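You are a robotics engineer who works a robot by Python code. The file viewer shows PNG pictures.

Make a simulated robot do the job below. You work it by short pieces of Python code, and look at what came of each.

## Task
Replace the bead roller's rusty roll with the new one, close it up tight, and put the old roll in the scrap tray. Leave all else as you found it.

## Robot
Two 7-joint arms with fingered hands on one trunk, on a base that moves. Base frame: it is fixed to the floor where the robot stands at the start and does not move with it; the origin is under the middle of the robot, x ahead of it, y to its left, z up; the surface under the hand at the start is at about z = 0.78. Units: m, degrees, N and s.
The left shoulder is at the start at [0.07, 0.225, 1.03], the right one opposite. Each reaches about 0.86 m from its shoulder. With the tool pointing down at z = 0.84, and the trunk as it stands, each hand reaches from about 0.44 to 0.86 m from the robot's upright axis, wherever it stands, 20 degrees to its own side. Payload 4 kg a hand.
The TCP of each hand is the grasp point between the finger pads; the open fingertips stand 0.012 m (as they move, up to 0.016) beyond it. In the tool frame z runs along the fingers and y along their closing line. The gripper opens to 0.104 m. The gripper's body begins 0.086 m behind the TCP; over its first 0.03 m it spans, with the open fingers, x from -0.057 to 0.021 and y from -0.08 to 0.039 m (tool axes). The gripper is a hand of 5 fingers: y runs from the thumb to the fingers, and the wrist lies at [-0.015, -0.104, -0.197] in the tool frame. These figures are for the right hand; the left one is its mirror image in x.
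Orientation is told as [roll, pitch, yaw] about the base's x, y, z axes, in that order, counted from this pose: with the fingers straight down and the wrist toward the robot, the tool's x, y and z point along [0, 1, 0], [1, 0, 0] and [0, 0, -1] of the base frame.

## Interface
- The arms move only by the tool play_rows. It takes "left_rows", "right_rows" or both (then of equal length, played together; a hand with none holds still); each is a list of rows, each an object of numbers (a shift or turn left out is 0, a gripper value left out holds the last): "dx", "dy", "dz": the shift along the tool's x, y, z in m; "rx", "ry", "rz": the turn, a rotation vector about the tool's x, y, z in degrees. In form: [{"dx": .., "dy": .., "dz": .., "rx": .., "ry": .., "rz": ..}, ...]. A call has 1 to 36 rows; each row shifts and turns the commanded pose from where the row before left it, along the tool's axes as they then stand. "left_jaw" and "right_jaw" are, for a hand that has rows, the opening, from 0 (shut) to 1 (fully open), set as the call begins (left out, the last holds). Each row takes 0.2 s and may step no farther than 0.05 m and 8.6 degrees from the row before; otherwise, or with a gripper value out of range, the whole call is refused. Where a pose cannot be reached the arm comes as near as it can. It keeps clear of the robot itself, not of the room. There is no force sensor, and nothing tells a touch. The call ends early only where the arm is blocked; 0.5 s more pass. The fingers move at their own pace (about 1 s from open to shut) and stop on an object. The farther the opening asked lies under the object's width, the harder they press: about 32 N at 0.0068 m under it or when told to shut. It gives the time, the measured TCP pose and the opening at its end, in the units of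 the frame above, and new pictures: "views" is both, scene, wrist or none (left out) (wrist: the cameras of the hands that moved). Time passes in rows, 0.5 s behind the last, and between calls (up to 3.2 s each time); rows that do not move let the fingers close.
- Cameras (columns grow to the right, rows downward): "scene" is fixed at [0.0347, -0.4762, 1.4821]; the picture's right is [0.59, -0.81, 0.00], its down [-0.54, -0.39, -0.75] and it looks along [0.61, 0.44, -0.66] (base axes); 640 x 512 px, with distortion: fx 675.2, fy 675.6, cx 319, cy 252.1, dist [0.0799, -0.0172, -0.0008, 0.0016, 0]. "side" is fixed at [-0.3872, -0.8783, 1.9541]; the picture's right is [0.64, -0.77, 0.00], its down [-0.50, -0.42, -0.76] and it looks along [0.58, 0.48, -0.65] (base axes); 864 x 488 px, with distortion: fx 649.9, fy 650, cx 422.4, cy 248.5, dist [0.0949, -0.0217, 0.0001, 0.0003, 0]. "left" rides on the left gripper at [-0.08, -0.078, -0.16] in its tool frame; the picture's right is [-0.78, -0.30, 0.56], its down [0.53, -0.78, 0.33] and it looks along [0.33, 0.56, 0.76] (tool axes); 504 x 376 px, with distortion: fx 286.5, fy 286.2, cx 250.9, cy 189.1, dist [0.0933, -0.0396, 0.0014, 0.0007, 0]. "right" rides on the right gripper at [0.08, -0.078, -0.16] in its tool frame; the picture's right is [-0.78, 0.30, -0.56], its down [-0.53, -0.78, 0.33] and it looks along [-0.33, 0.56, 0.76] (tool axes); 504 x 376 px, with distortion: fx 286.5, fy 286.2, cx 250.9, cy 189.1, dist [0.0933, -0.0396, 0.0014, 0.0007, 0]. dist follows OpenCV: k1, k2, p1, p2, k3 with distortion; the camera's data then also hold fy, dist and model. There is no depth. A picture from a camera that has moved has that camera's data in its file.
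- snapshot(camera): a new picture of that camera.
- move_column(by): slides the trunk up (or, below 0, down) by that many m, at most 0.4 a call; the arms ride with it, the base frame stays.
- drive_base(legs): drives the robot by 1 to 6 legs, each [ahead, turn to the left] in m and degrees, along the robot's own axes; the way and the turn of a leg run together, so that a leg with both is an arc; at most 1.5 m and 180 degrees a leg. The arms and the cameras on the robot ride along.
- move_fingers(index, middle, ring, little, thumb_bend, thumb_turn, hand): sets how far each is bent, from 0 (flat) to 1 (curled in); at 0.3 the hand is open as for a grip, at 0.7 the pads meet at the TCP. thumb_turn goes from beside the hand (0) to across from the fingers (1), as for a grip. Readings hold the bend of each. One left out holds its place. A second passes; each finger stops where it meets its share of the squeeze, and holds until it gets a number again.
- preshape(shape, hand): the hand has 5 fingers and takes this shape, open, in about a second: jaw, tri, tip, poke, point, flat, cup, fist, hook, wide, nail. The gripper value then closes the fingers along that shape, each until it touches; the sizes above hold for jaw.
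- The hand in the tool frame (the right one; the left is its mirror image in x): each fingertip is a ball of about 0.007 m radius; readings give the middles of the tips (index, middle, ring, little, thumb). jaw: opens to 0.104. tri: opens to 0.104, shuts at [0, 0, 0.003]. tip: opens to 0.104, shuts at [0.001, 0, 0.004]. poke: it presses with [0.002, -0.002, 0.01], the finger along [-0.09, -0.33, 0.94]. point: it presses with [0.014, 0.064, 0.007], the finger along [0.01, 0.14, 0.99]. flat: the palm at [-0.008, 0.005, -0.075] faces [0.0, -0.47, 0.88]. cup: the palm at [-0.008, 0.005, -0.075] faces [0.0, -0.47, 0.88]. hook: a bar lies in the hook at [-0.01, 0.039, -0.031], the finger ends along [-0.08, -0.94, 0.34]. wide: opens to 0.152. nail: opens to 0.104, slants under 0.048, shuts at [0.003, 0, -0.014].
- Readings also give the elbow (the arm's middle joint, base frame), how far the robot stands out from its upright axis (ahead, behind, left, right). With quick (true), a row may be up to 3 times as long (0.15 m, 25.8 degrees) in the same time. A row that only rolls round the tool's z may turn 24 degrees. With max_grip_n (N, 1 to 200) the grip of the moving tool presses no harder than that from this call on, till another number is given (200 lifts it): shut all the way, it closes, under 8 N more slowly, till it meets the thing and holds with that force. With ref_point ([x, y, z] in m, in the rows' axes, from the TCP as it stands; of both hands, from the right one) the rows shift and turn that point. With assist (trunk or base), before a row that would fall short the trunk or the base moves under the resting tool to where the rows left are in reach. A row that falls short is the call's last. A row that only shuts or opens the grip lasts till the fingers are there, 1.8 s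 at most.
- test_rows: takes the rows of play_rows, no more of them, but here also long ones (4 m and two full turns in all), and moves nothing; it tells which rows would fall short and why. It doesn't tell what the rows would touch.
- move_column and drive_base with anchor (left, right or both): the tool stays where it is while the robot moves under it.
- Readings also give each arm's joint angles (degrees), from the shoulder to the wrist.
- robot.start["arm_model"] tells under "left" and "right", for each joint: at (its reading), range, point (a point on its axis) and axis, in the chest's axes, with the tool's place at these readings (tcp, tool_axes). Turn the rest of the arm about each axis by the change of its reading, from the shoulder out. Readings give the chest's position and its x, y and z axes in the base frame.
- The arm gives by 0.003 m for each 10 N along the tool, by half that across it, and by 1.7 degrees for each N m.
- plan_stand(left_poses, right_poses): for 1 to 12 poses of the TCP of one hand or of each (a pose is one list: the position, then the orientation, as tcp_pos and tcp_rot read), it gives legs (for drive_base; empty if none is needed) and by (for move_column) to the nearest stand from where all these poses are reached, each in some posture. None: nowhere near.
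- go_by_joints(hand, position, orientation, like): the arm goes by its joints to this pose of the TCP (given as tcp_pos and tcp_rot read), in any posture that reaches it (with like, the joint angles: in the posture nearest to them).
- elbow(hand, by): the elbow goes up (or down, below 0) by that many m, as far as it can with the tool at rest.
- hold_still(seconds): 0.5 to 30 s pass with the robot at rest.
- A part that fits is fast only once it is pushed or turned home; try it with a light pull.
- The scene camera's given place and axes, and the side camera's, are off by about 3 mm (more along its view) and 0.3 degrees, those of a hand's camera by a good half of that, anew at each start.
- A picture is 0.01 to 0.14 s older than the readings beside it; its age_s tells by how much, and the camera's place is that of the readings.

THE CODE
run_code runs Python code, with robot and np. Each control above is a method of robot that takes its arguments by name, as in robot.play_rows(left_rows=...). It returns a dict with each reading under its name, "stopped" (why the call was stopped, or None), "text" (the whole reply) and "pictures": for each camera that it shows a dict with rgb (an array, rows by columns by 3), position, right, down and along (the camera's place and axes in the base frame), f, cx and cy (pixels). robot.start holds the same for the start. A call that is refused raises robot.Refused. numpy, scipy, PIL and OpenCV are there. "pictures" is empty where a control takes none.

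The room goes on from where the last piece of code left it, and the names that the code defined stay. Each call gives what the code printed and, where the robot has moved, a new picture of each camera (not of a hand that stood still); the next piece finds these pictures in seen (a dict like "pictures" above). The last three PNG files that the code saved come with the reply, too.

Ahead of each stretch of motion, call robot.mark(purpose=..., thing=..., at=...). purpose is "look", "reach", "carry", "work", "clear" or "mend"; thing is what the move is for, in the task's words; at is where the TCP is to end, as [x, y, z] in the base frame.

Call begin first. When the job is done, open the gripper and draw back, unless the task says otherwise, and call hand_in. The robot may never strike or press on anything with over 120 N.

Request:
begin()

```text
The code runs in /workdir/runs/start0.
time: 0.0
left_tcp_pos: [0.5253, 0.1485, 0.9376]
left_tcp_rot: [0.0, 0.0, 0.0]
left_opening: 0.1036
left_shape: jaw
left_bend: [0.3, 0.3, 0.3, 0.3, 0.3, 0.97]
left_fingertips: [[-0.0057, 0.058, 0.0031], [0.0108, 0.059, 0.0034], [0.0275, 0.0598, -0.0002], [0.0431, 0.0565, -0.019], [-0.0007, -0.0589, 0.0025]]
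left_joint angles: [66.4, 30.4, -39.4, 116.6, 46.2, -115.2, 52.3]
left_elbow: [0.3413, 0.3805, 0.9257]
right_tcp_pos: [0.4381, -0.2501, 0.9632]
right_tcp_rot: [0.0, 0.0, -0.1]
right_opening: 0.1036
right_shape: jaw
right_bend: [0.3, 0.3, 0.3, 0.3, 0.3, 0.97]
right_fingertips: [[0.0064, 0.0578, 0.0034], [-0.0114, 0.0581, 0.004], [-0.0281, 0.0593, 0.0001], [-0.0425, 0.0569, -0.0196], [0.0, -0.0589, 0.0016]]
right_joint angles: [62.2, 52.7, -25.4, 131.9, 66.8, -115.1, 53.2]
right_elbow: [0.2605, -0.4805, 0.9488]
trunk travel left (down, up): [-0.525, 0.415]
robot x, y, heading: [-0.0019, -0.0009, 0.0]
stands out: [0.601, 0.27, 0.458, 0.562]
chest position: [0.0, -0.0005, 1.0298]
chest axes: [[1.0, 0.0, -0.0002], [0.0, 1.0, 0.0], [0.0002, 0.0, 1.0]]
at 0 s; pictures: scene, right, left, side
```

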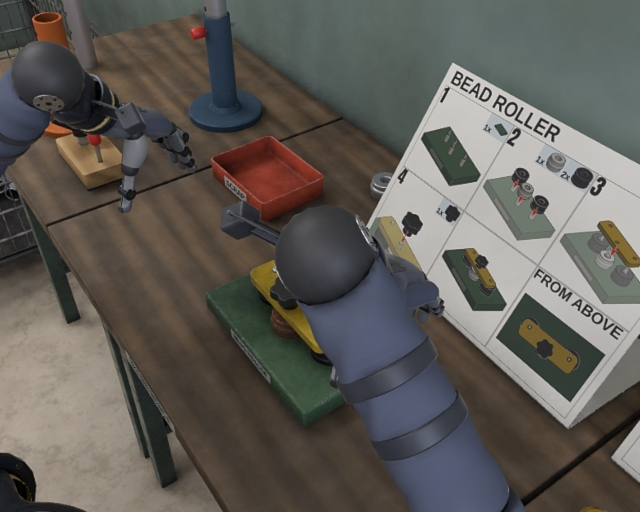

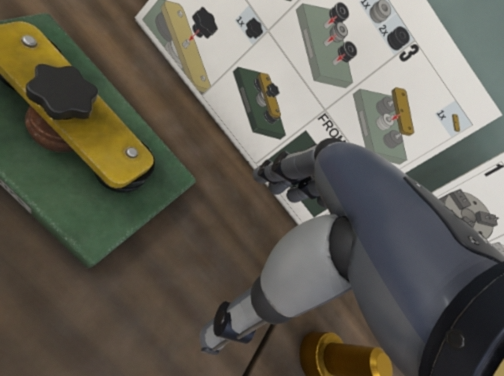

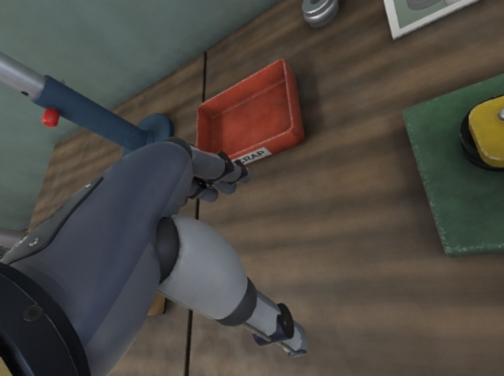

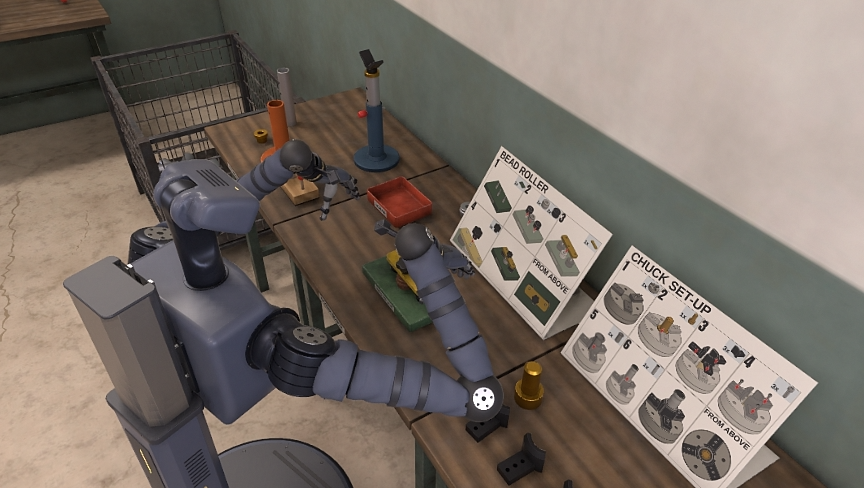

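```python
import numpy as np, cv2
from PIL import Image
st=robot.start
print(st.keys())
for k,v in st['pictures'].items():
    print(k,{kk:(vv if kk!='rgb' else vv.shape) for kk,vv in v.items()})
print(st['arm_model'])
def save(name,pic,box=None,s=3):
    im=Image.fromarray(pic['rgb'])
    if box: im=im.crop(box)
    im=im.resize((int(im.width*s),int(im.height*s)),Image.LANCZOS); im.save(name)
P=st['pictures']
save('a.png',P['scene'],(360,50,640,440),4)
save('b.png',P['right'],None,3)
save('c.png',P['left'],None,3)
```

```text
dict_keys(['stopped', 'text', 'time', 'left_tcp_pos', 'left_tcp_rot', 'left_opening', 'left_shape', 'left_bend', 'left_fingertips', 'left_joint angles', 'left_elbow', 'right_tcp_pos', 'right_tcp_rot', 'right_opening', 'right_shape', 'right_bend', 'right_fingertips', 'right_joint angles', 'right_elbow', 'trunk travel left (down, up)', 'robot x, y, heading', 'stands out', 'chest position', 'chest axes', 'pictures', 'arm_model'])
scene {'position': array([ 0.0347, -0.4762,  1.4821]), 'right': array([ 0.5866, -0.8099,  0.    ]), 'down': array([-0.5376, -0.3894, -0.7479]), 'along': array([ 0.6057,  0.4387, -0.6638]), 'f': 675.2, 'cx': 319.0, 'cy': 252.1, 'fy': 675.6, 'dist': array([ 0.0799, -0.0172, -0.0008,  0.0016,  0.    ]), 'model': 'radial', 'age_s': 0.112, 'rgb': (512, 640, 3)}
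right {'position': array([ 0.3619, -0.1707,  1.1229]), 'right': array([ 0.2952, -0.776 ,  0.5573]), 'down': array([-0.7777, -0.534 , -0.3317]), 'along': array([ 0.555 , -0.3356, -0.7611]), 'f': 286.5, 'cx': 250.9, 'cy': 189.1, 'fy': 286.2, 'dist': array([ 0.0933, -0.0396,  0.0014,  0.0007,  0.    ]), 'model': 'radial', 'age_s': 0.105, 'rgb': (376, 504, 3)}
left {'position': array([0.4477, 0.0675, 1.0987]), 'right': array([-0.2972, -0.7762, -0.5561]), 'down': array([-0.7769,  0.5351, -0.3317]), 'along': array([ 0.555 ,  0.3334, -0.762 ]), 'f': 286.5, 'cx': 250.9, 'cy': 189.1, 'fy': 286.2, 'dist': array([ 0.0933, -0.0396,  0.0014,  0.0007,  0.    ]), 'model': 'radial', 'age_s': 0.113, 'rgb': (376, 504, 3)}
side {'position': array([-0.3872, -0.8783,  1.9541]), 'right': array([ 0.6387, -0.7695,  0.    ]), 'down': array([-0.501 , -0.4158, -0.759 ]), 'along': array([ 0.584 ,  0.4848, -0.6511]), 'f': 649.9, 'cx': 422.4, 'cy': 248.5, 'fy': 650.0, 'dist': array([ 0.0949, -0.0217,  0.0001,  0.0003,  0.    ]), 'model': 'radial', 'age_s': 0.12, 'rgb': (488, 864, 3)}
{'left': {'at': [66.43, 30.43, -39.43, 116.6, 46.16, -115.17, 52.33], 'range': [[-66.0, 170.0], [-23.0, 147.0], [-147.0, 147.0], [2.0, 144.0], [-164.0, 164.0], [-115.0, 115.0], [-172.0, 172.0]], 'point': [[0.0698, 0.155, 0.0001], [0.0698, 0.225, 0.0001], [0.1481, 0.2752, -0.0341], [0.3427, 0.3812, -0.1021], [0.3807, 0.3143, -0.0363], [0.4199, 0.1633, 0.1054], [0.453, 0.1633, 0.0615]], 'axis': [[0.0, -1.0, 0.0], [0.3997, 0.0, 0.9167], [-0.7904, -0.5064, 0.3446], [0.1048, -0.6661, -0.7385], [-0.1857, 0.7164, -0.6725], [-0.6321, -0.6111, -0.4764], [-0.6019, 0.0, 0.7986]], 'slides': [False, False, False, False, False, False, False], 'tcp': [0.5243, 0.1483, -0.0918], 'tool_axes': [[0.0, 1.0, 0.0], [1.0, 0.0, 0.0001], [0.0001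, 0.0, -1.0]]}, 'right': {'at': [62.23, 52.66, -25.38, 131.95, 66.8, -115.08, 53.16], 'range': [[-66.0, 170.0], [-23.0, 147.0], [-147.0, 147.0], [2.0, 144.0], [-164.0, 164.0], [-115.0, 115.0], [-172.0, 172.0]], 'point': [[0.0698, -0.155, 0.0001], [0.0698, -0.225, 0.0001], [0.123, -0.3037, -0.0279], [0.2614, -0.4821, -0.0803], [0.2968, -0.4186, -0.0099], [0.3344, -0.2658, 0.1303], [0.3675, -0.2658, 0.0864]], 'axis': [[0.0, -1.0, 0.0], [-0.4658, 0.0, -0.8849], [0.5367, -0.7951, -0.2825], [-0.436, -0.5479, 0.7139], [0.1785, 0.7249, 0.6654], [0.639, -0.5996, 0.4818], [0.602, -0.0001, -0.7985]], 'slides': [False, False, False, False, False, False, False], 'tcp': [0.4389, -0.2508, -0.0669], 'tool_axes': [[0.0, 1.0, -0.0001], [1.0, 0.0, 0.0002], [0.0002, -0.0001, -1.0]]}}
at 0 s; pictures: a.png, b.png, c.png
```

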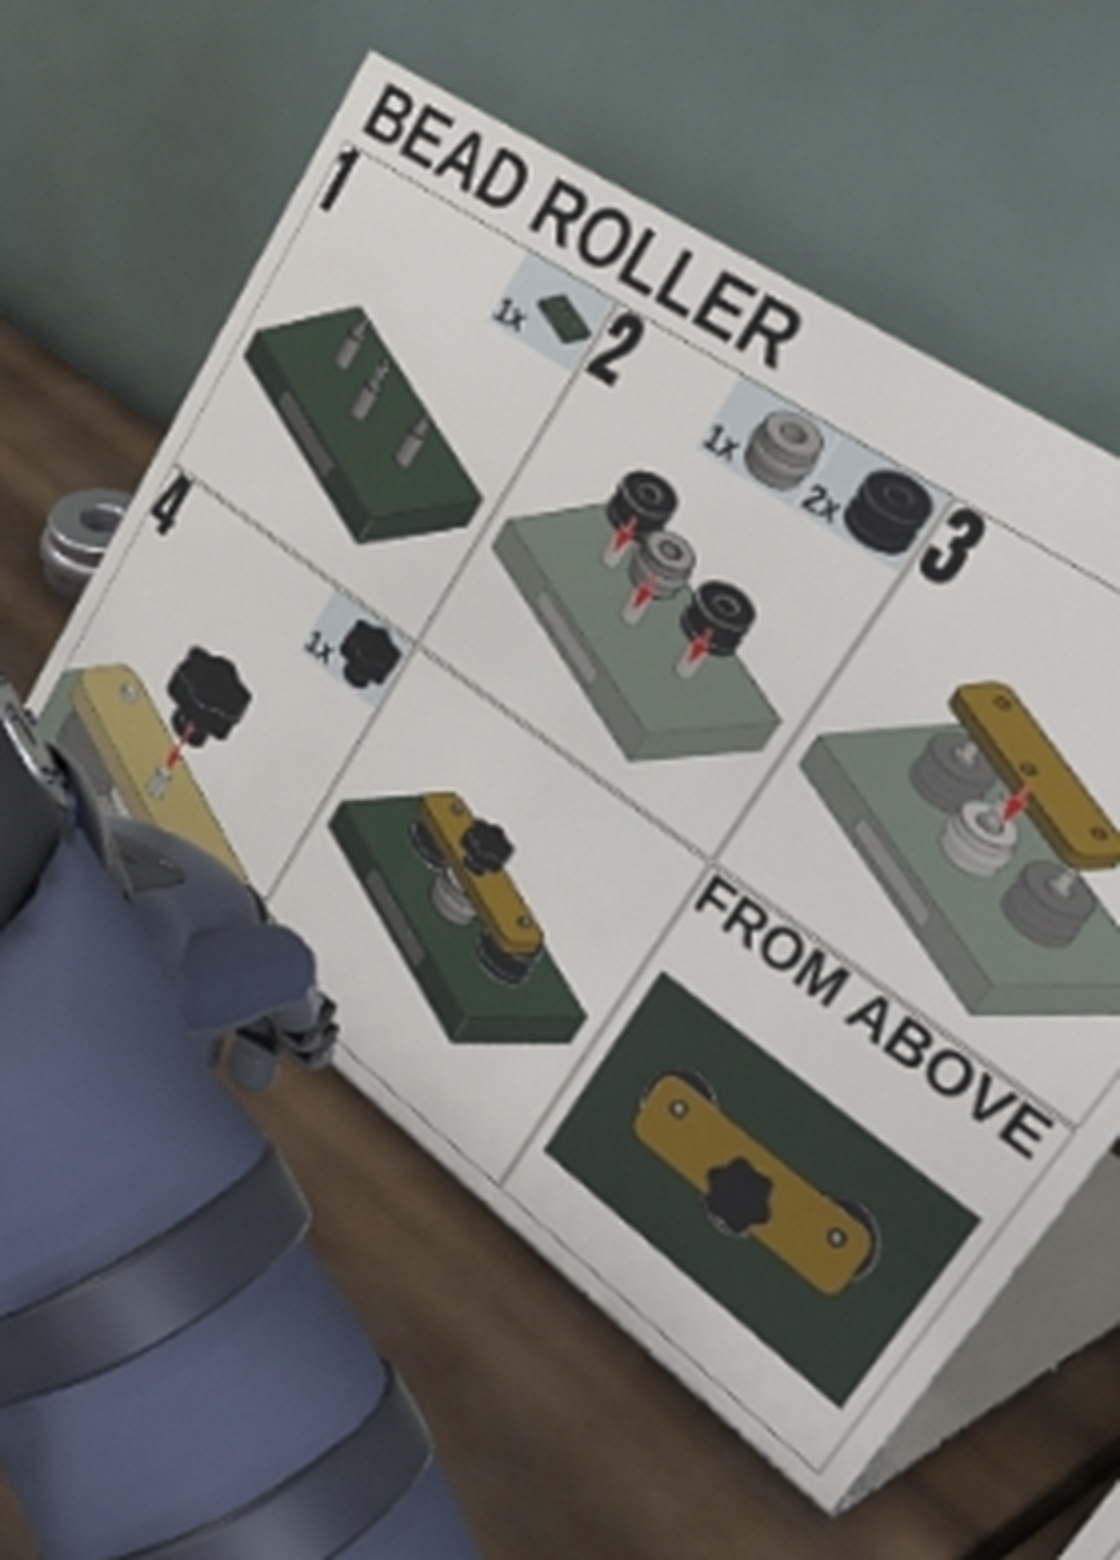

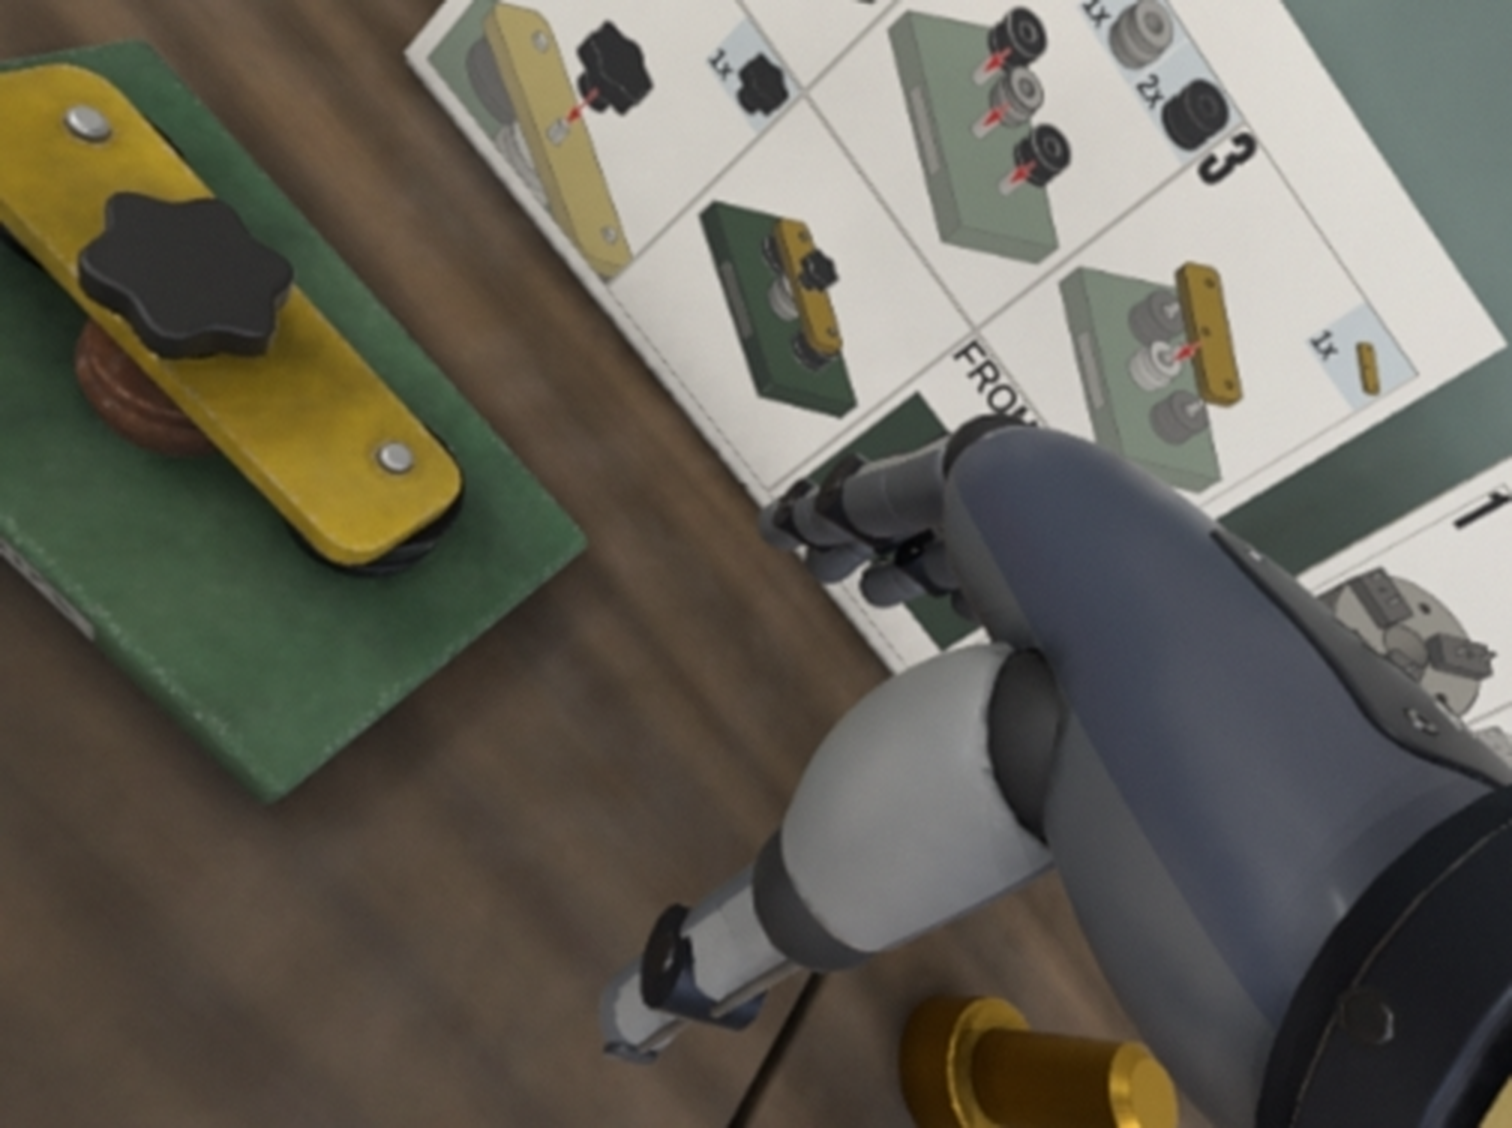

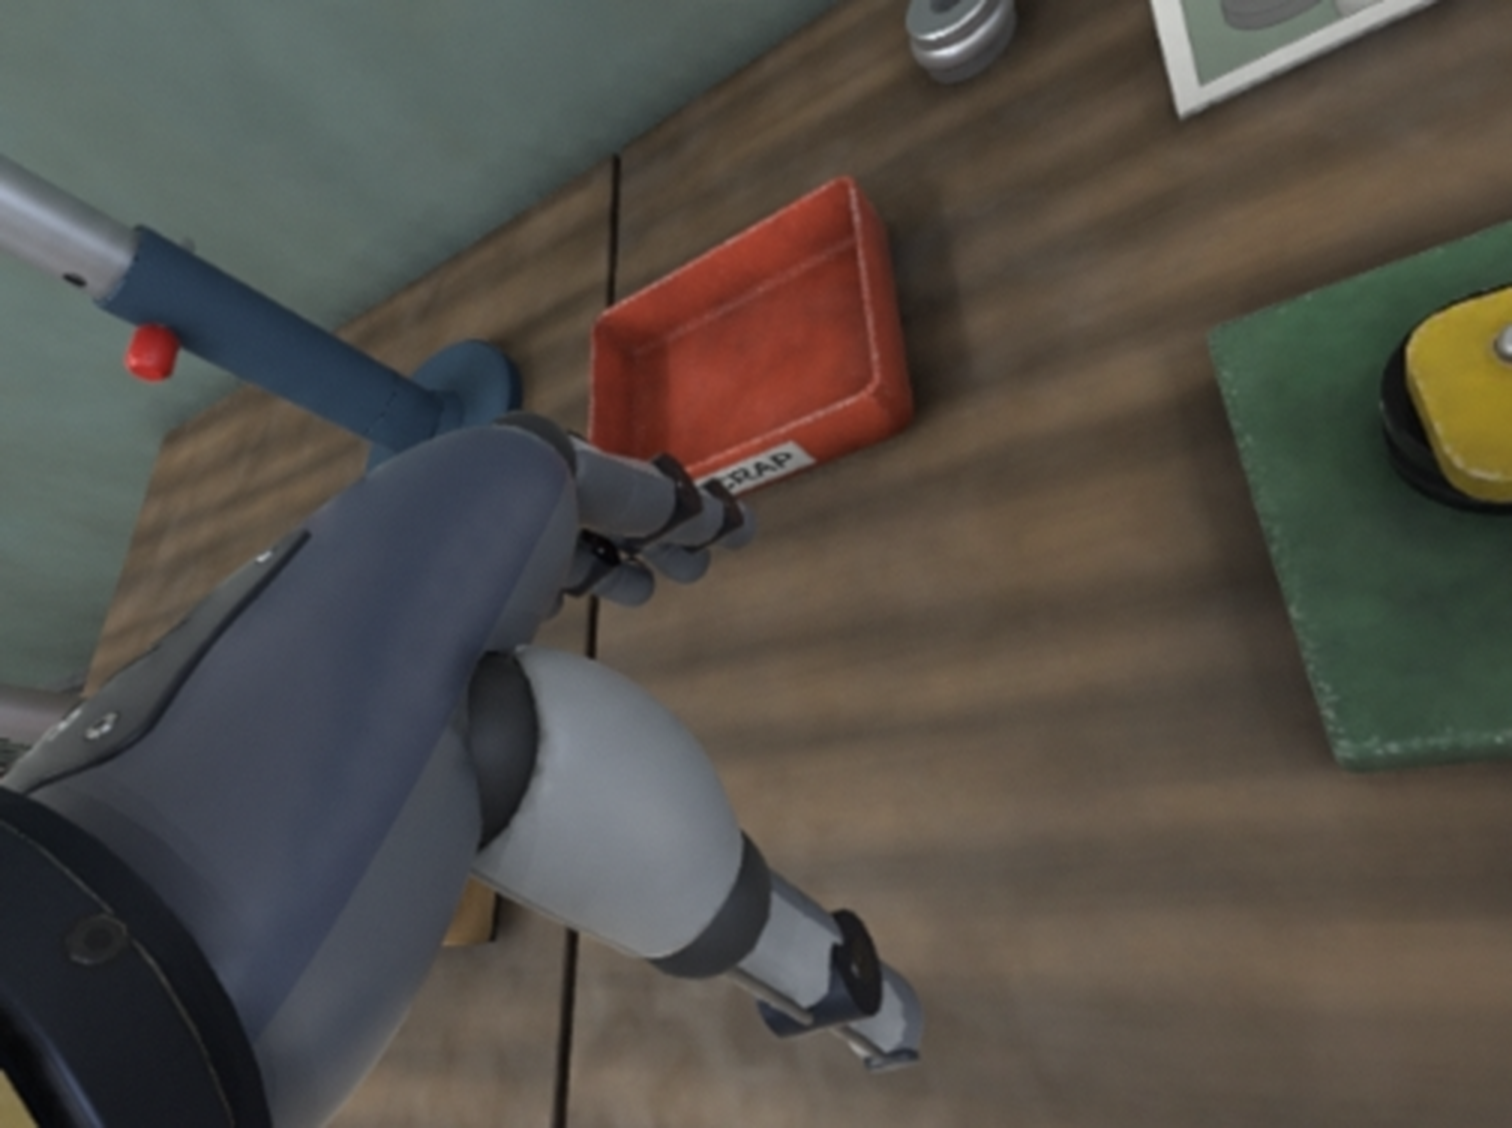

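```python
save('a.png',P['scene'],(190,180,400,440),5)
save('b.png',P['side'],(340,130,620,350),5)
save('c.png',P['side'],(0,0,864,488),2)
```

```text
at 0 s; pictures: a.png, b.png, c.png
```

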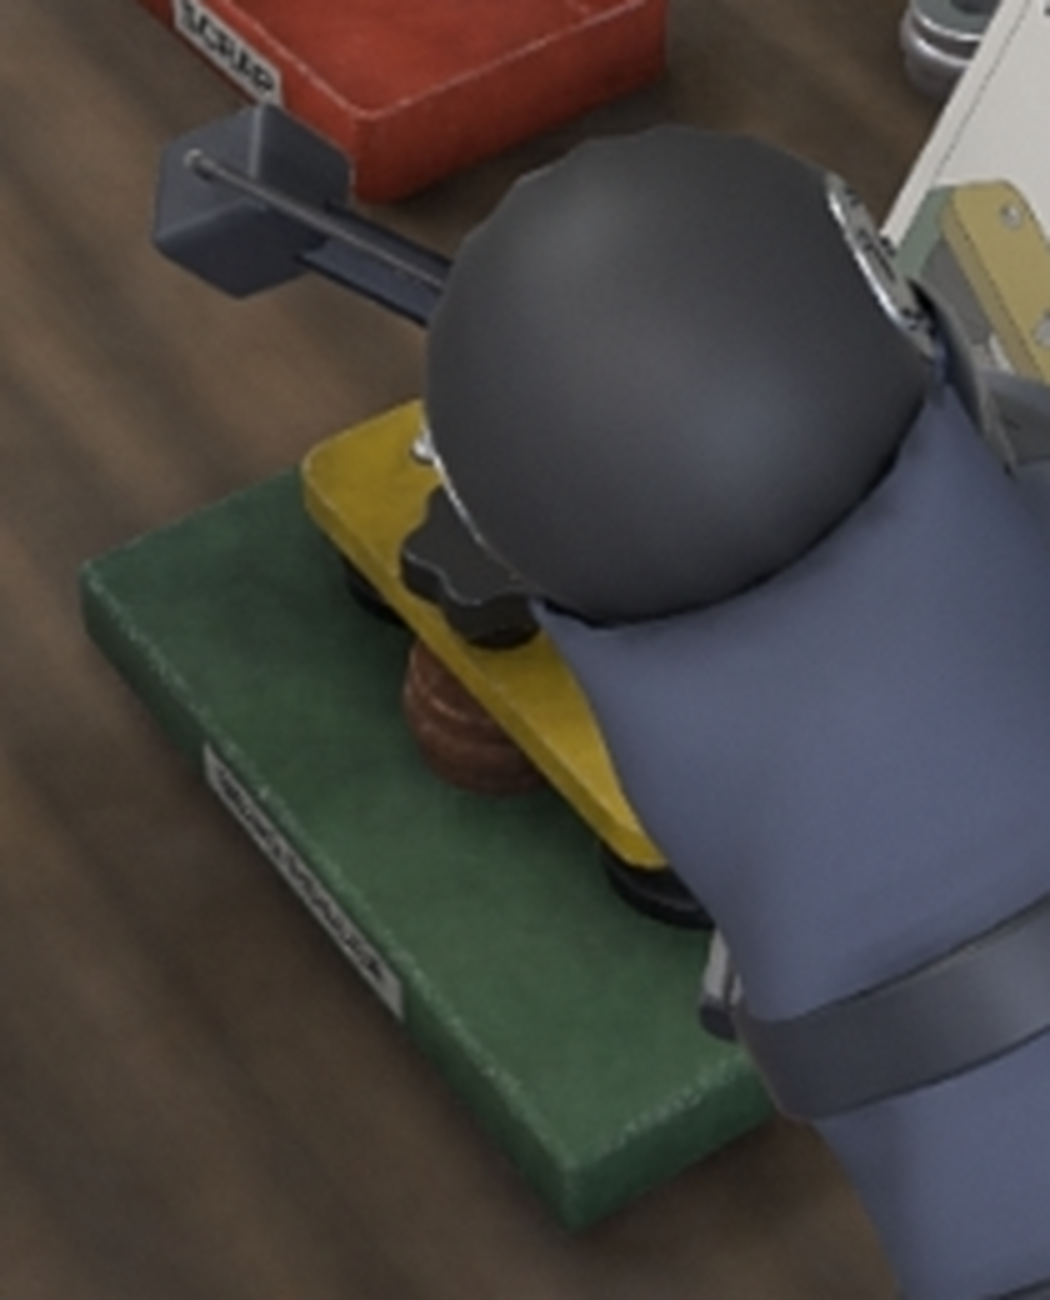

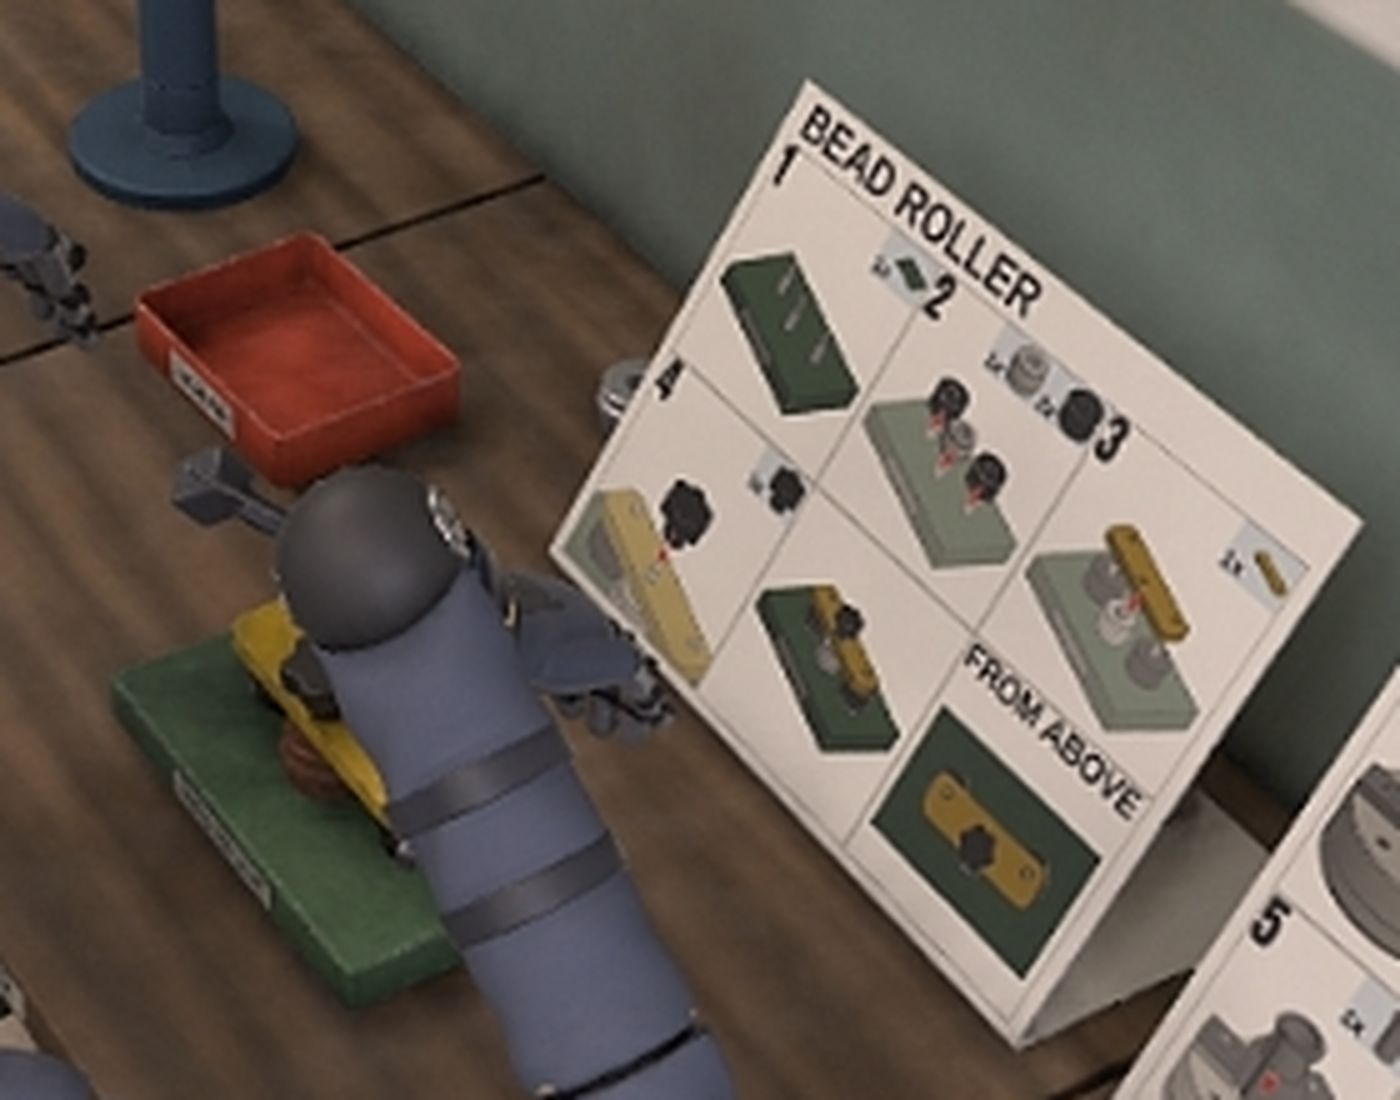

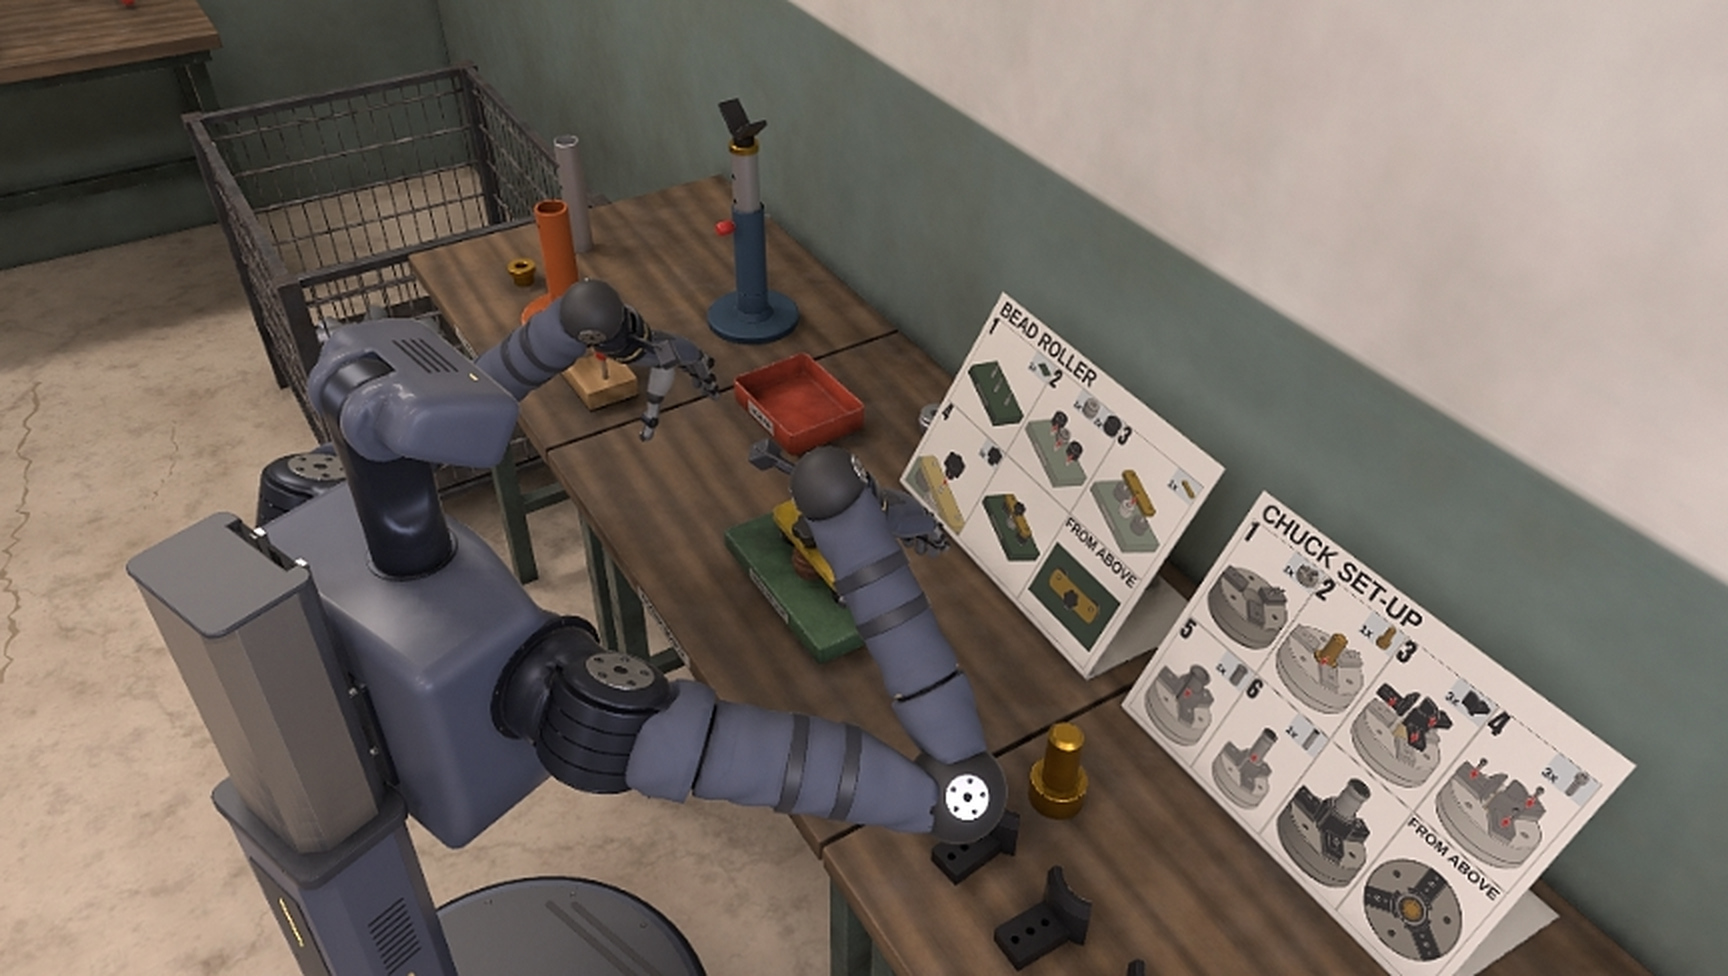

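```python
from scipy.spatial.transform import Rotation as Rot
def K(p): return np.array([[p['f'],0,p['cx']],[0,p.get('fy',p['f']),p['cy']],[0,0,1.]])
def Rc(p):
    R=np.array([p['right'],p['down'],p['along']]).T
    u,s,vt=np.linalg.svd(R); return u@vt
def ray(p,uv):
    x=cv2.undistortPointsIter(np.array([[uv]],float),K(p),np.array(p['dist'],float),None,None,(3,100,1e-10))[0,0]
    d=Rc(p)@np.array([x[0],x[1],1]); return np.array(p['position']),d/np.linalg.norm(d)
def onz(p,uv,z):
    o,d=ray(p,uv); return o+d*(z-o[2])/d[2]
def proj(p,X):
    X=np.atleast_2d(np.array(X,float)); c=(X-p['position'])@Rc(p)
    r=cv2.projectPoints(c,np.zeros(3),np.zeros(3),K(p),np.array(p['dist'],float))[0][:,0]
    return r
def tri(*obs):
    A=np.zeros((3,3));b=np.zeros(3)
    for p,uv in obs:
        o,d=ray(p,uv);M=np.eye(3)-np.outer(d,d);A+=M;b+=M@o
    X=np.linalg.solve(A,b)
    return X,[np.round(proj(p,X)[0]-uv,1) for p,uv in obs]
np.set_printoptions(precision=4,suppress=True)
def c(uv,s,o=(0,0)): return (np.array(uv)+.5)/s-.5+np.array(o)
S,Sd,L,R=P['scene'],P['side'],P['left'],P['right']
print('NL top',tri((S,c((88,570),5,(190,180))),(L,c((1340,752),3)),(Sd,c((113,682),5,(340,130)))))
print('NR top',tri((S,c((572,1170),5,(190,180))),(R,c((272,795),3)),(Sd,c((348,968),5,(340,130)))))
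print('FL top',tri((R,c((145,42),3)),(L,c((1210,335),3))))
print('pinL',tri((R,c((88,120),3)),(L,c((1515,343),3)),(S,c((425,445),5,(190,180)))))
print('tray NR rim',tri((S,c((360,115),5,(190,180))),(L,c((875,388),3)),(Sd,c((275,437),5,(340,130)))))
print('tray FR rim',tri((S,(323,175)),(L,c((850,180),3)),(Sd,c((458,362),5,(340,130)))))
print('tray FL rim',tri((S,(271,137)),(L,c((598,320),3)),(Sd,c((312,233),5,(340,130)))))
print('tray NL rim',tri((S,(212,158)),(Sd,c((137,300),5,(340,130)))))
print('new roll top',tri((S,c((100,520),4,(360,50))),(L,c((945,-3),3))))
print('sheet BL',tri((R,c((405,50),3)),(L,c((1182,118),3)),(Sd,c((549,550),5,(340,130)))))
print('sheet TL',tri((S,c((372,50),4,(360,50))),(Sd,c((808,78),5,(340,130)))))
print('sheet TR',tri((R,c((1506,347),3)),(Sd,c((1364,521),5,(340,130)))))
print('sheet BR',tri((S,c((835,1515),4,(360,50))),(Sd,c((1018,1050),5,(340,130)))))
```

```text
NL top (array([0.4936, 0.0533, 0.8005]), [array([-0.3, -1.5]), array([0.2, 5.6]), array([1.8, 0.3])])
NR top (array([ 0.4104, -0.1817,  0.8087]), [array([-0.2, -3.8]), array([-6. ,  3.7]), array([2., 1.])])
FL top (array([0.6384, 0.0018, 0.7992]), [array([-0.9,  0.7]), array([-0.4, -1.2])])
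pinL (array([ 0.5544, -0.031 ,  0.8497]), [array([-6.4,  0.1]), array([1.1, 1.8]), array([ 3.9, -1.8])])
tray NR rim (array([0.6822, 0.1076, 0.8246]), [array([-0.5, -2.7]), array([1.8, 3.1]), array([1.1, 0.2])])
tray FR rim (array([0.7995, 0.0715, 0.8247]), [array([-1. , -1.7]), array([0.1, 0.1]), array([0.5, 1. ])])
tray FL rim (array([0.8422, 0.2194, 0.8267]), [array([-1.4, -3.3]), array([1.1, 1.1]), array([0.9, 1.2])])
tray NL rim (array([0.8173, 0.3519, 0.7352]), [array([-0.5,  0.2]), array([ 0.3, -0.1])])
new roll top (array([ 0.8717, -0.0098,  0.8086]), [array([ 0.5, -2.3]), array([1.8, 2.2])])
sheet BL (array([ 0.7386, -0.0468,  0.7886]), [array([-4.1, -1.3]), array([ 1.5, -1.6]), array([ 1.3, -0.1])])
sheet TL (array([ 0.8879, -0.0927,  1.0376]), [array([-1.4, -2. ]), array([0.7, 1.1])])
sheet TR (array([ 0.7338, -0.4892,  1.043 ]), [array([ 0.2, -0.3]), array([-0. ,  0.2])])
sheet BR (array([ 0.5863, -0.4402,  0.7886]), [array([ 0. , -0.1]), array([-0.,  0.])])
at 0 s; pictures: none, as the robot has not moved
```

```python
from scipy.optimize import least_squares
AM=st['arm_model']
def fk(hand,q,full=False):
    m=AM[hand]; Rr=np.eye(3); t=np.zeros(3); pts=[];axs=[]
    for i in range(7):
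        a=np.array(m['axis'][i],float);a/=np.linalg.norm(a);p=np.array(m['point'][i])
        pts.append(Rr@p+t);axs.append(Rr@a)
        Ri=Rot.from_rotvec(a*np.radians(q[i]-m['at'][i])).as_matrix()
        t=Rr@(p-Ri@p)+t; Rr=Rr@Ri
    pos=Rr@np.array(m['tcp'])+t; Ro=Rr@np.array(m['tool_axes']).T
    return (pos,Ro,np.array(pts),np.array(axs)) if full else (pos,Ro)
R0=np.array([[0,1,0],[1,0,0],[0,0,-1.]]).T
def rpy2R(r): return Rot.from_euler('xyz',r,degrees=True).as_matrix()@R0
def R2rpy(Rm): return Rot.from_matrix(Rm@R0.T).as_euler('xyz',degrees=True)
def Rz(a): return Rot.from_euler('z',a,degrees=True).as_matrix()
def ik(hand,pos,Rm,chest,q0,w=0.002,marg=2):
    cp=np.array([chest[0],chest[1],chest[2]]);Rcx=Rz(chest[3])
    p=Rcx.T@(np.array(pos)-cp);Rt=Rcx.T@Rm
    lo,hi=np.array(AM[hand]['range']).T; lo=lo+marg;hi=hi-marg
    q=np.clip(np.array(q0,float),lo,hi)
    for it in range(60):
        a,b,pts,axs=fk(hand,q,True)
        e=np.r_[p-a,0.2*Rot.from_matrix(Rt@b.T).as_rotvec()]
        if np.linalg.norm(e)<2e-5: break
        J=np.vstack([np.cross(axs,a-pts).T,0.2*axs.T])
        free=np.ones(7,bool)
        for k in range(3):
            Jf=J*free
            dq=np.degrees(Jf.T@np.linalg.solve(Jf@Jf.T+1e-5*np.eye(6),e))
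            bad=((q<=lo+1e-6)&(dq<0))|((q>=hi-1e-6)&(dq>0))
            if not bad.any():break
            free&=~bad
        s=max(1,np.abs(dq).max()/15); q=np.clip(q+dq/s,lo,hi)
    return q,np.linalg.norm(e)
print('table edge',[onz(S,uv,0.78) for uv in [(48,226),(215,510),(20,190)]],[onz(Sd,c(uv,2),0.78) for uv in [(548,452),(822,848),(410,255)]])
print('far edge',[onz(S,uv,0.78) for uv in [(343,118),(198,14)]],[onz(L,c(uv,3),0.78) for uv in [(617,153),(835,3),(165,437)]])
print('legs',[onz(S,uv,0.0) for uv in [(73,322),(168,486),(140,455)]],[onz(Sd,c(uv,2),0.0) for uv in [(525,580),(625,680)]])
print('base disc',[onz(Sd,c(uv,2),0.25) for uv in [(560,880),(690,940),(440,910)]])
print('knob',onz(R,c((185,268),3),0.875),onz(S,c((490,545),5,(190,180)),0.875))
for hand,zs in (('left',1),('right',1)):
  for chest in [(0,0,1.03,0),(0,0,1.2,0),(0,0,1.35,0),(0.04,-0.015,1.03,-20),(0.04,-0.015,1.2,-20),(0.04,-0.015,1.35,-20)]:
    q0,e=ik(hand,(0.515,-0.085,0.87),rpy2R([0,0,chest[3]+(-30 if hand=='left' else 30)]),chest,AM[hand]['at'])
    res=[]
    for sg in (-1,1):
        q=q0.copy();y=chest[3]+(-30 if hand=='left' else 30)
        while abs(y)<300:
            q2,e2=ik(hand,(0.515,-0.085,0.87),rpy2R([0,0,y+sg*5]),chest,q)
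            if e2>5e-4 or np.abs(q2-q).max()>30:break
            q=q2;y+=sg*5
        res.append(y)
    print(hand,chest,round(e,4),res,q0.round())
```

```text
table edge [array([0.4692, 0.3805, 0.78  ]), array([ 0.2672, -0.1681,  0.78  ]), array([0.5034, 0.4989, 0.78  ])] [array([0.4701, 0.3894, 0.78  ]), array([ 0.2154, -0.3463,  0.78  ]), array([0.6808, 0.9951, 0.78  ])]
far edge [array([1.0319, 0.1866, 0.78  ]), array([1.2337, 0.7734, 0.78  ])] [array([1.0451, 0.191 , 0.78  ]), array([0.9913, 0.0252, 0.78  ]), array([1.2515, 0.7796, 0.78  ])]
legs [array([0.7126, 0.9072, 0.    ]), array([0.5048, 0.3047, 0.    ]), array([0.523 , 0.4196, 0.    ])] [array([0.7197, 0.9307, 0.    ]), array([0.6612, 0.558 , 0.    ])]
base disc [array([0.1989, 0.1593, 0.25  ]), array([ 0.252, -0.059,  0.25 ]), array([0.058 , 0.2561, 0.25  ])]
knob [ 0.5172 -0.0866  0.875 ] [ 0.5083 -0.0837  0.875 ]
left (0, 0, 1.03, 0) 0.0 [-175, 85] [ 67.   6. -57. 101.  41. -96.  42.]
left (0, 0, 1.2, 0) 0.0 [-165, 40] [ 50.  10. -67.  96.  26. -78.  42.]
left (0, 0, 1.35, 0) 0.0 [-130, 60] [ 40.   8. -72.  79.  16. -57.  42.]
left (0.04, -0.015, 1.03, -20) 0.0 [-255, 100] [ 55.  34. -41. 126.  53. -99.  35.]
left (0.04, -0.015, 1.2, -20) 0.0 [-260, 40] [ 35.  39. -52. 121.  34. -75.  32.]
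left (0.04, -0.015, 1.35, -20) 0.0 [-245, 85] [ 26.  36. -60. 103.  22. -53.  32.]
right (0, 0, 1.03, 0) 0.0 [-125, 220] [ 60.  32. -45. 116.  53. -94.  32.]
right (0, 0, 1.2, 0) 0.0 [-65, 225] [ 40.  34. -52. 112.  36. -74.  28.]
right (0, 0, 1.35, 0) 0.0 [-120, 200] [ 29.  30. -58.  94.  26. -52.  25.]
right (0.04, -0.015, 1.03, -20) 0.0 [-105, 180] [ 71.   7. -64. 108.  44. -97.  53.]
right (0.04, -0.015, 1.2, -20) 0.0 [-105, 170] [ 50.  10. -72. 103.  24. -82.  49.]
right (0.04, -0.015, 1.35, -20) 0.0 [-85, 130] [ 37.   9. -75.  86.  11. -62.  47.]
at 0 s; pictures: none, as the robot has not moved
```

```python
def mkrows(p0,R0_,poses):
    rows=[];p=np.array(p0,float);Rm=R0_
    for pn,Rn in poses:
        d=Rm.T@(np.array(pn)-p); r=np.degrees(Rot.from_matrix(Rm.T@Rn).as_rotvec())
        rows.append(dict(dx=float(d[0]),dy=float(d[1]),dz=float(d[2]),rx=float(r[0]),ry=float(r[1]),rz=float(r[2])))
        p=np.array(pn,float);Rm=Rn
    return rows
def equiv(X,yaw,stand):
    X=np.array(X,float)-[stand[0],stand[1],0]
    return Rz(-stand[2])@X, rpy2R([0,0,yaw-stand[2]])
pL=np.array(st['left_tcp_pos']);RL=rpy2R(st['left_tcp_rot'])
pR=np.array(st['right_tcp_pos']);RR=rpy2R(st['right_tcp_rot'])
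kn=(0.515,-0.085,0.87)
for stand in [(0.03,-0.006,-22),(0.04,-0.01,-20),(0.01,0,-28)]:
    print('==',stand)
    poses=[equiv(kn,y,stand) for y in [-50,-80,-110,-140,-170,-140,-110,-80,-50,-20,10,40,70]]
    print(robot.test_rows(left_rows=mkrows(pL,RL,poses))['text'])
    poses=[equiv((0.75,0.1,0.9),-20,stand),equiv((0.872,-0.01,0.87),-20,stand),equiv((0.872,-0.01,0.80),-20,stand)]
    print(robot.test_rows(left_rows=mkrows(pL,RL,poses))['text'])
    poses=[equiv((0.52,-0.11,0.92),-19,stand),equiv((0.52,-0.11,0.84),-19,stand)]
    print(robot.test_rows(right_rows=mkrows(pR,RR,poses))['text'])
print('brass',tri((Sd,c((1066,735),2)),(R,c((1142,1088),3))))
```

```text
== (0.03, -0.006, -22)
every row is in reach
left fingertips at the last pose, as now bent (base frame): [[0.482, 0.166, 0.867], [0.465, 0.167, 0.866], [0.448, 0.167, 0.87], [0.434, 0.164, 0.889], [0.481, 0.049, 0.868]]
every row is in reach
left fingertips at the last pose, as now bent (base frame): [[0.84, 0.308, 0.797], [0.84, 0.325, 0.796], [0.84, 0.342, 0.8], [0.837, 0.356, 0.819], [0.722, 0.309, 0.798]]
every row is in reach
right fingertips at the last pose, as now bent (base frame): [[0.551, 0.096, 0.837], [0.553, 0.079, 0.836], [0.554, 0.062, 0.84], [0.553, 0.047, 0.859], [0.435, 0.083, 0.838]]
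== (0.04, -0.01, -20)
every row is in reach
left fingertips at the last pose, as now bent (base frame): [[0.477, 0.15, 0.867], [0.46, 0.151, 0.866], [0.443, 0.152, 0.87], [0.428, 0.149, 0.889], [0.471, 0.033, 0.868]]
every row is in reach
left fingertips at the last pose, as now bent (base frame): [[0.839, 0.278, 0.797], [0.84, 0.295, 0.796], [0.841, 0.312, 0.8], [0.838, 0.327, 0.819], [0.722, 0.284, 0.798]]
every row is in reach
right fingertips at the last pose, as now bent (base frame): [[0.544, 0.077, 0.837], [0.545, 0.06, 0.836], [0.545, 0.043, 0.84], [0.543, 0.028, 0.859], [0.427, 0.068, 0.838]]
== (0.01, 0, -28)
every row is in reach
left fingertips at the last pose, as now bent (base frame): [[0.483, 0.22, 0.867], [0.466, 0.219, 0.866], [0.449, 0.217, 0.87], [0.434, 0.212, 0.889], [0.493, 0.103, 0.868]]
every row is in reach
left fingertips at the last pose, as now bent (base frame): [[0.823, 0.398, 0.797], [0.822, 0.415, 0.796], [0.82, 0.432, 0.8], [0.815, 0.446, 0.819], [0.707, 0.387, 0.798]]
right hand would fall short: row 1, 2 (row 1: the arm would meet the other arm; short by 0.024 m and 1.0 degrees; another posture of the arm reaches the last pose; with assist the robot looks for a place from which the rows are in reach)
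right fingertips at the last pose, as now bent (base frame): [[0.559, 0.157, 0.837], [0.562, 0.14, 0.836], [0.565, 0.123, 0.84], [0.565, 0.108, 0.859], [0.444, 0.132, 0.838]]
brass (array([ 0.4353, -0.4986,  0.8819]), [array([ 1.6, -1.7]), array([-2.8,  3.4])])
at 0 s; pictures: scene, side
```

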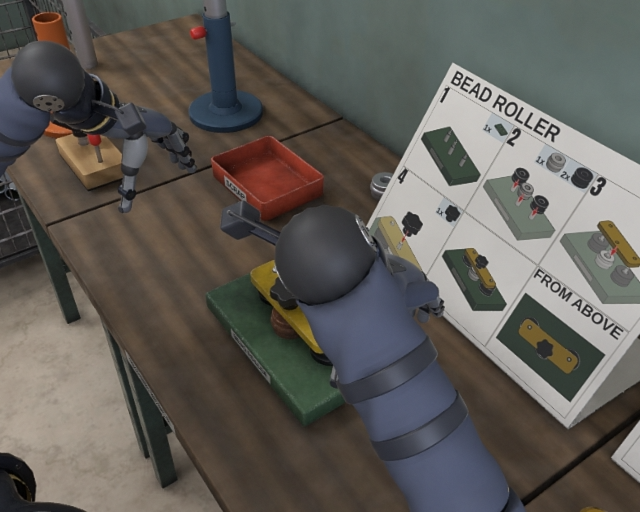

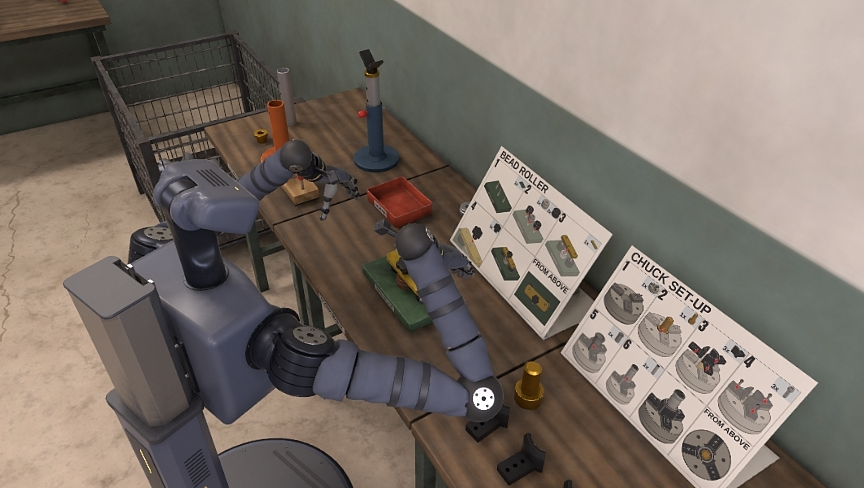

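```python
P0=dict(P)
robot.mark(purpose="reach",thing="bead roller's knob",at=[0.585,-0.05,0.938])
r=robot.drive_base(legs=[[0.04,-20]])
print(r['text'])
```

```text
time: 1.6
left_tcp_pos: [0.5834, -0.0485, 0.9392]
left_tcp_rot: [0.0, 0.0, -20.2]
left_opening: 0.1036
left_shape: jaw
left_bend: [0.3, 0.3, 0.3, 0.3, 0.3, 0.97]
left_fingertips: [[-0.0057, 0.058, 0.0031], [0.0108, 0.059, 0.0034], [0.0275, 0.0598, -0.0002], [0.0431, 0.0565, -0.019], [-0.0007, -0.0589, 0.0025]]
left_joint angles: [66.5, 30.4, -39.4, 116.5, 46.2, -115.3, 52.3]
left_elbow: [0.4925, 0.2339, 0.9296]
right_tcp_pos: [0.366, -0.3945, 0.9632]
right_tcp_rot: [0.0, 0.0, -20.1]
right_opening: 0.1036
right_shape: jaw
right_bend: [0.3, 0.3, 0.3, 0.3, 0.3, 0.97]
right_fingertips: [[0.0064, 0.0578, 0.0034], [-0.0114, 0.0581, 0.004], [-0.0281, 0.0593, 0.0001], [-0.0425, 0.0569, -0.0196], [0.0, -0.0589, 0.0016]]
right_joint angles: [62.3, 52.6, -25.4, 131.9, 66.8, -115.1, 53.2]
right_elbow: [0.1189, -0.5512, 0.9496]
trunk travel left (down, up): [-0.525, 0.415]
robot x, y, heading: [0.0404, -0.0065, -20.5]
stands out: [0.601, 0.27, 0.458, 0.561]
chest position: [0.0392, -0.0068, 1.0312]
chest axes: [[0.9384, -0.3454, -0.0003], [0.3454, 0.9384, -0.0006], [0.0005, 0.0005, 1.0]]
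at 2 s; pictures: scene, right, left, side
```

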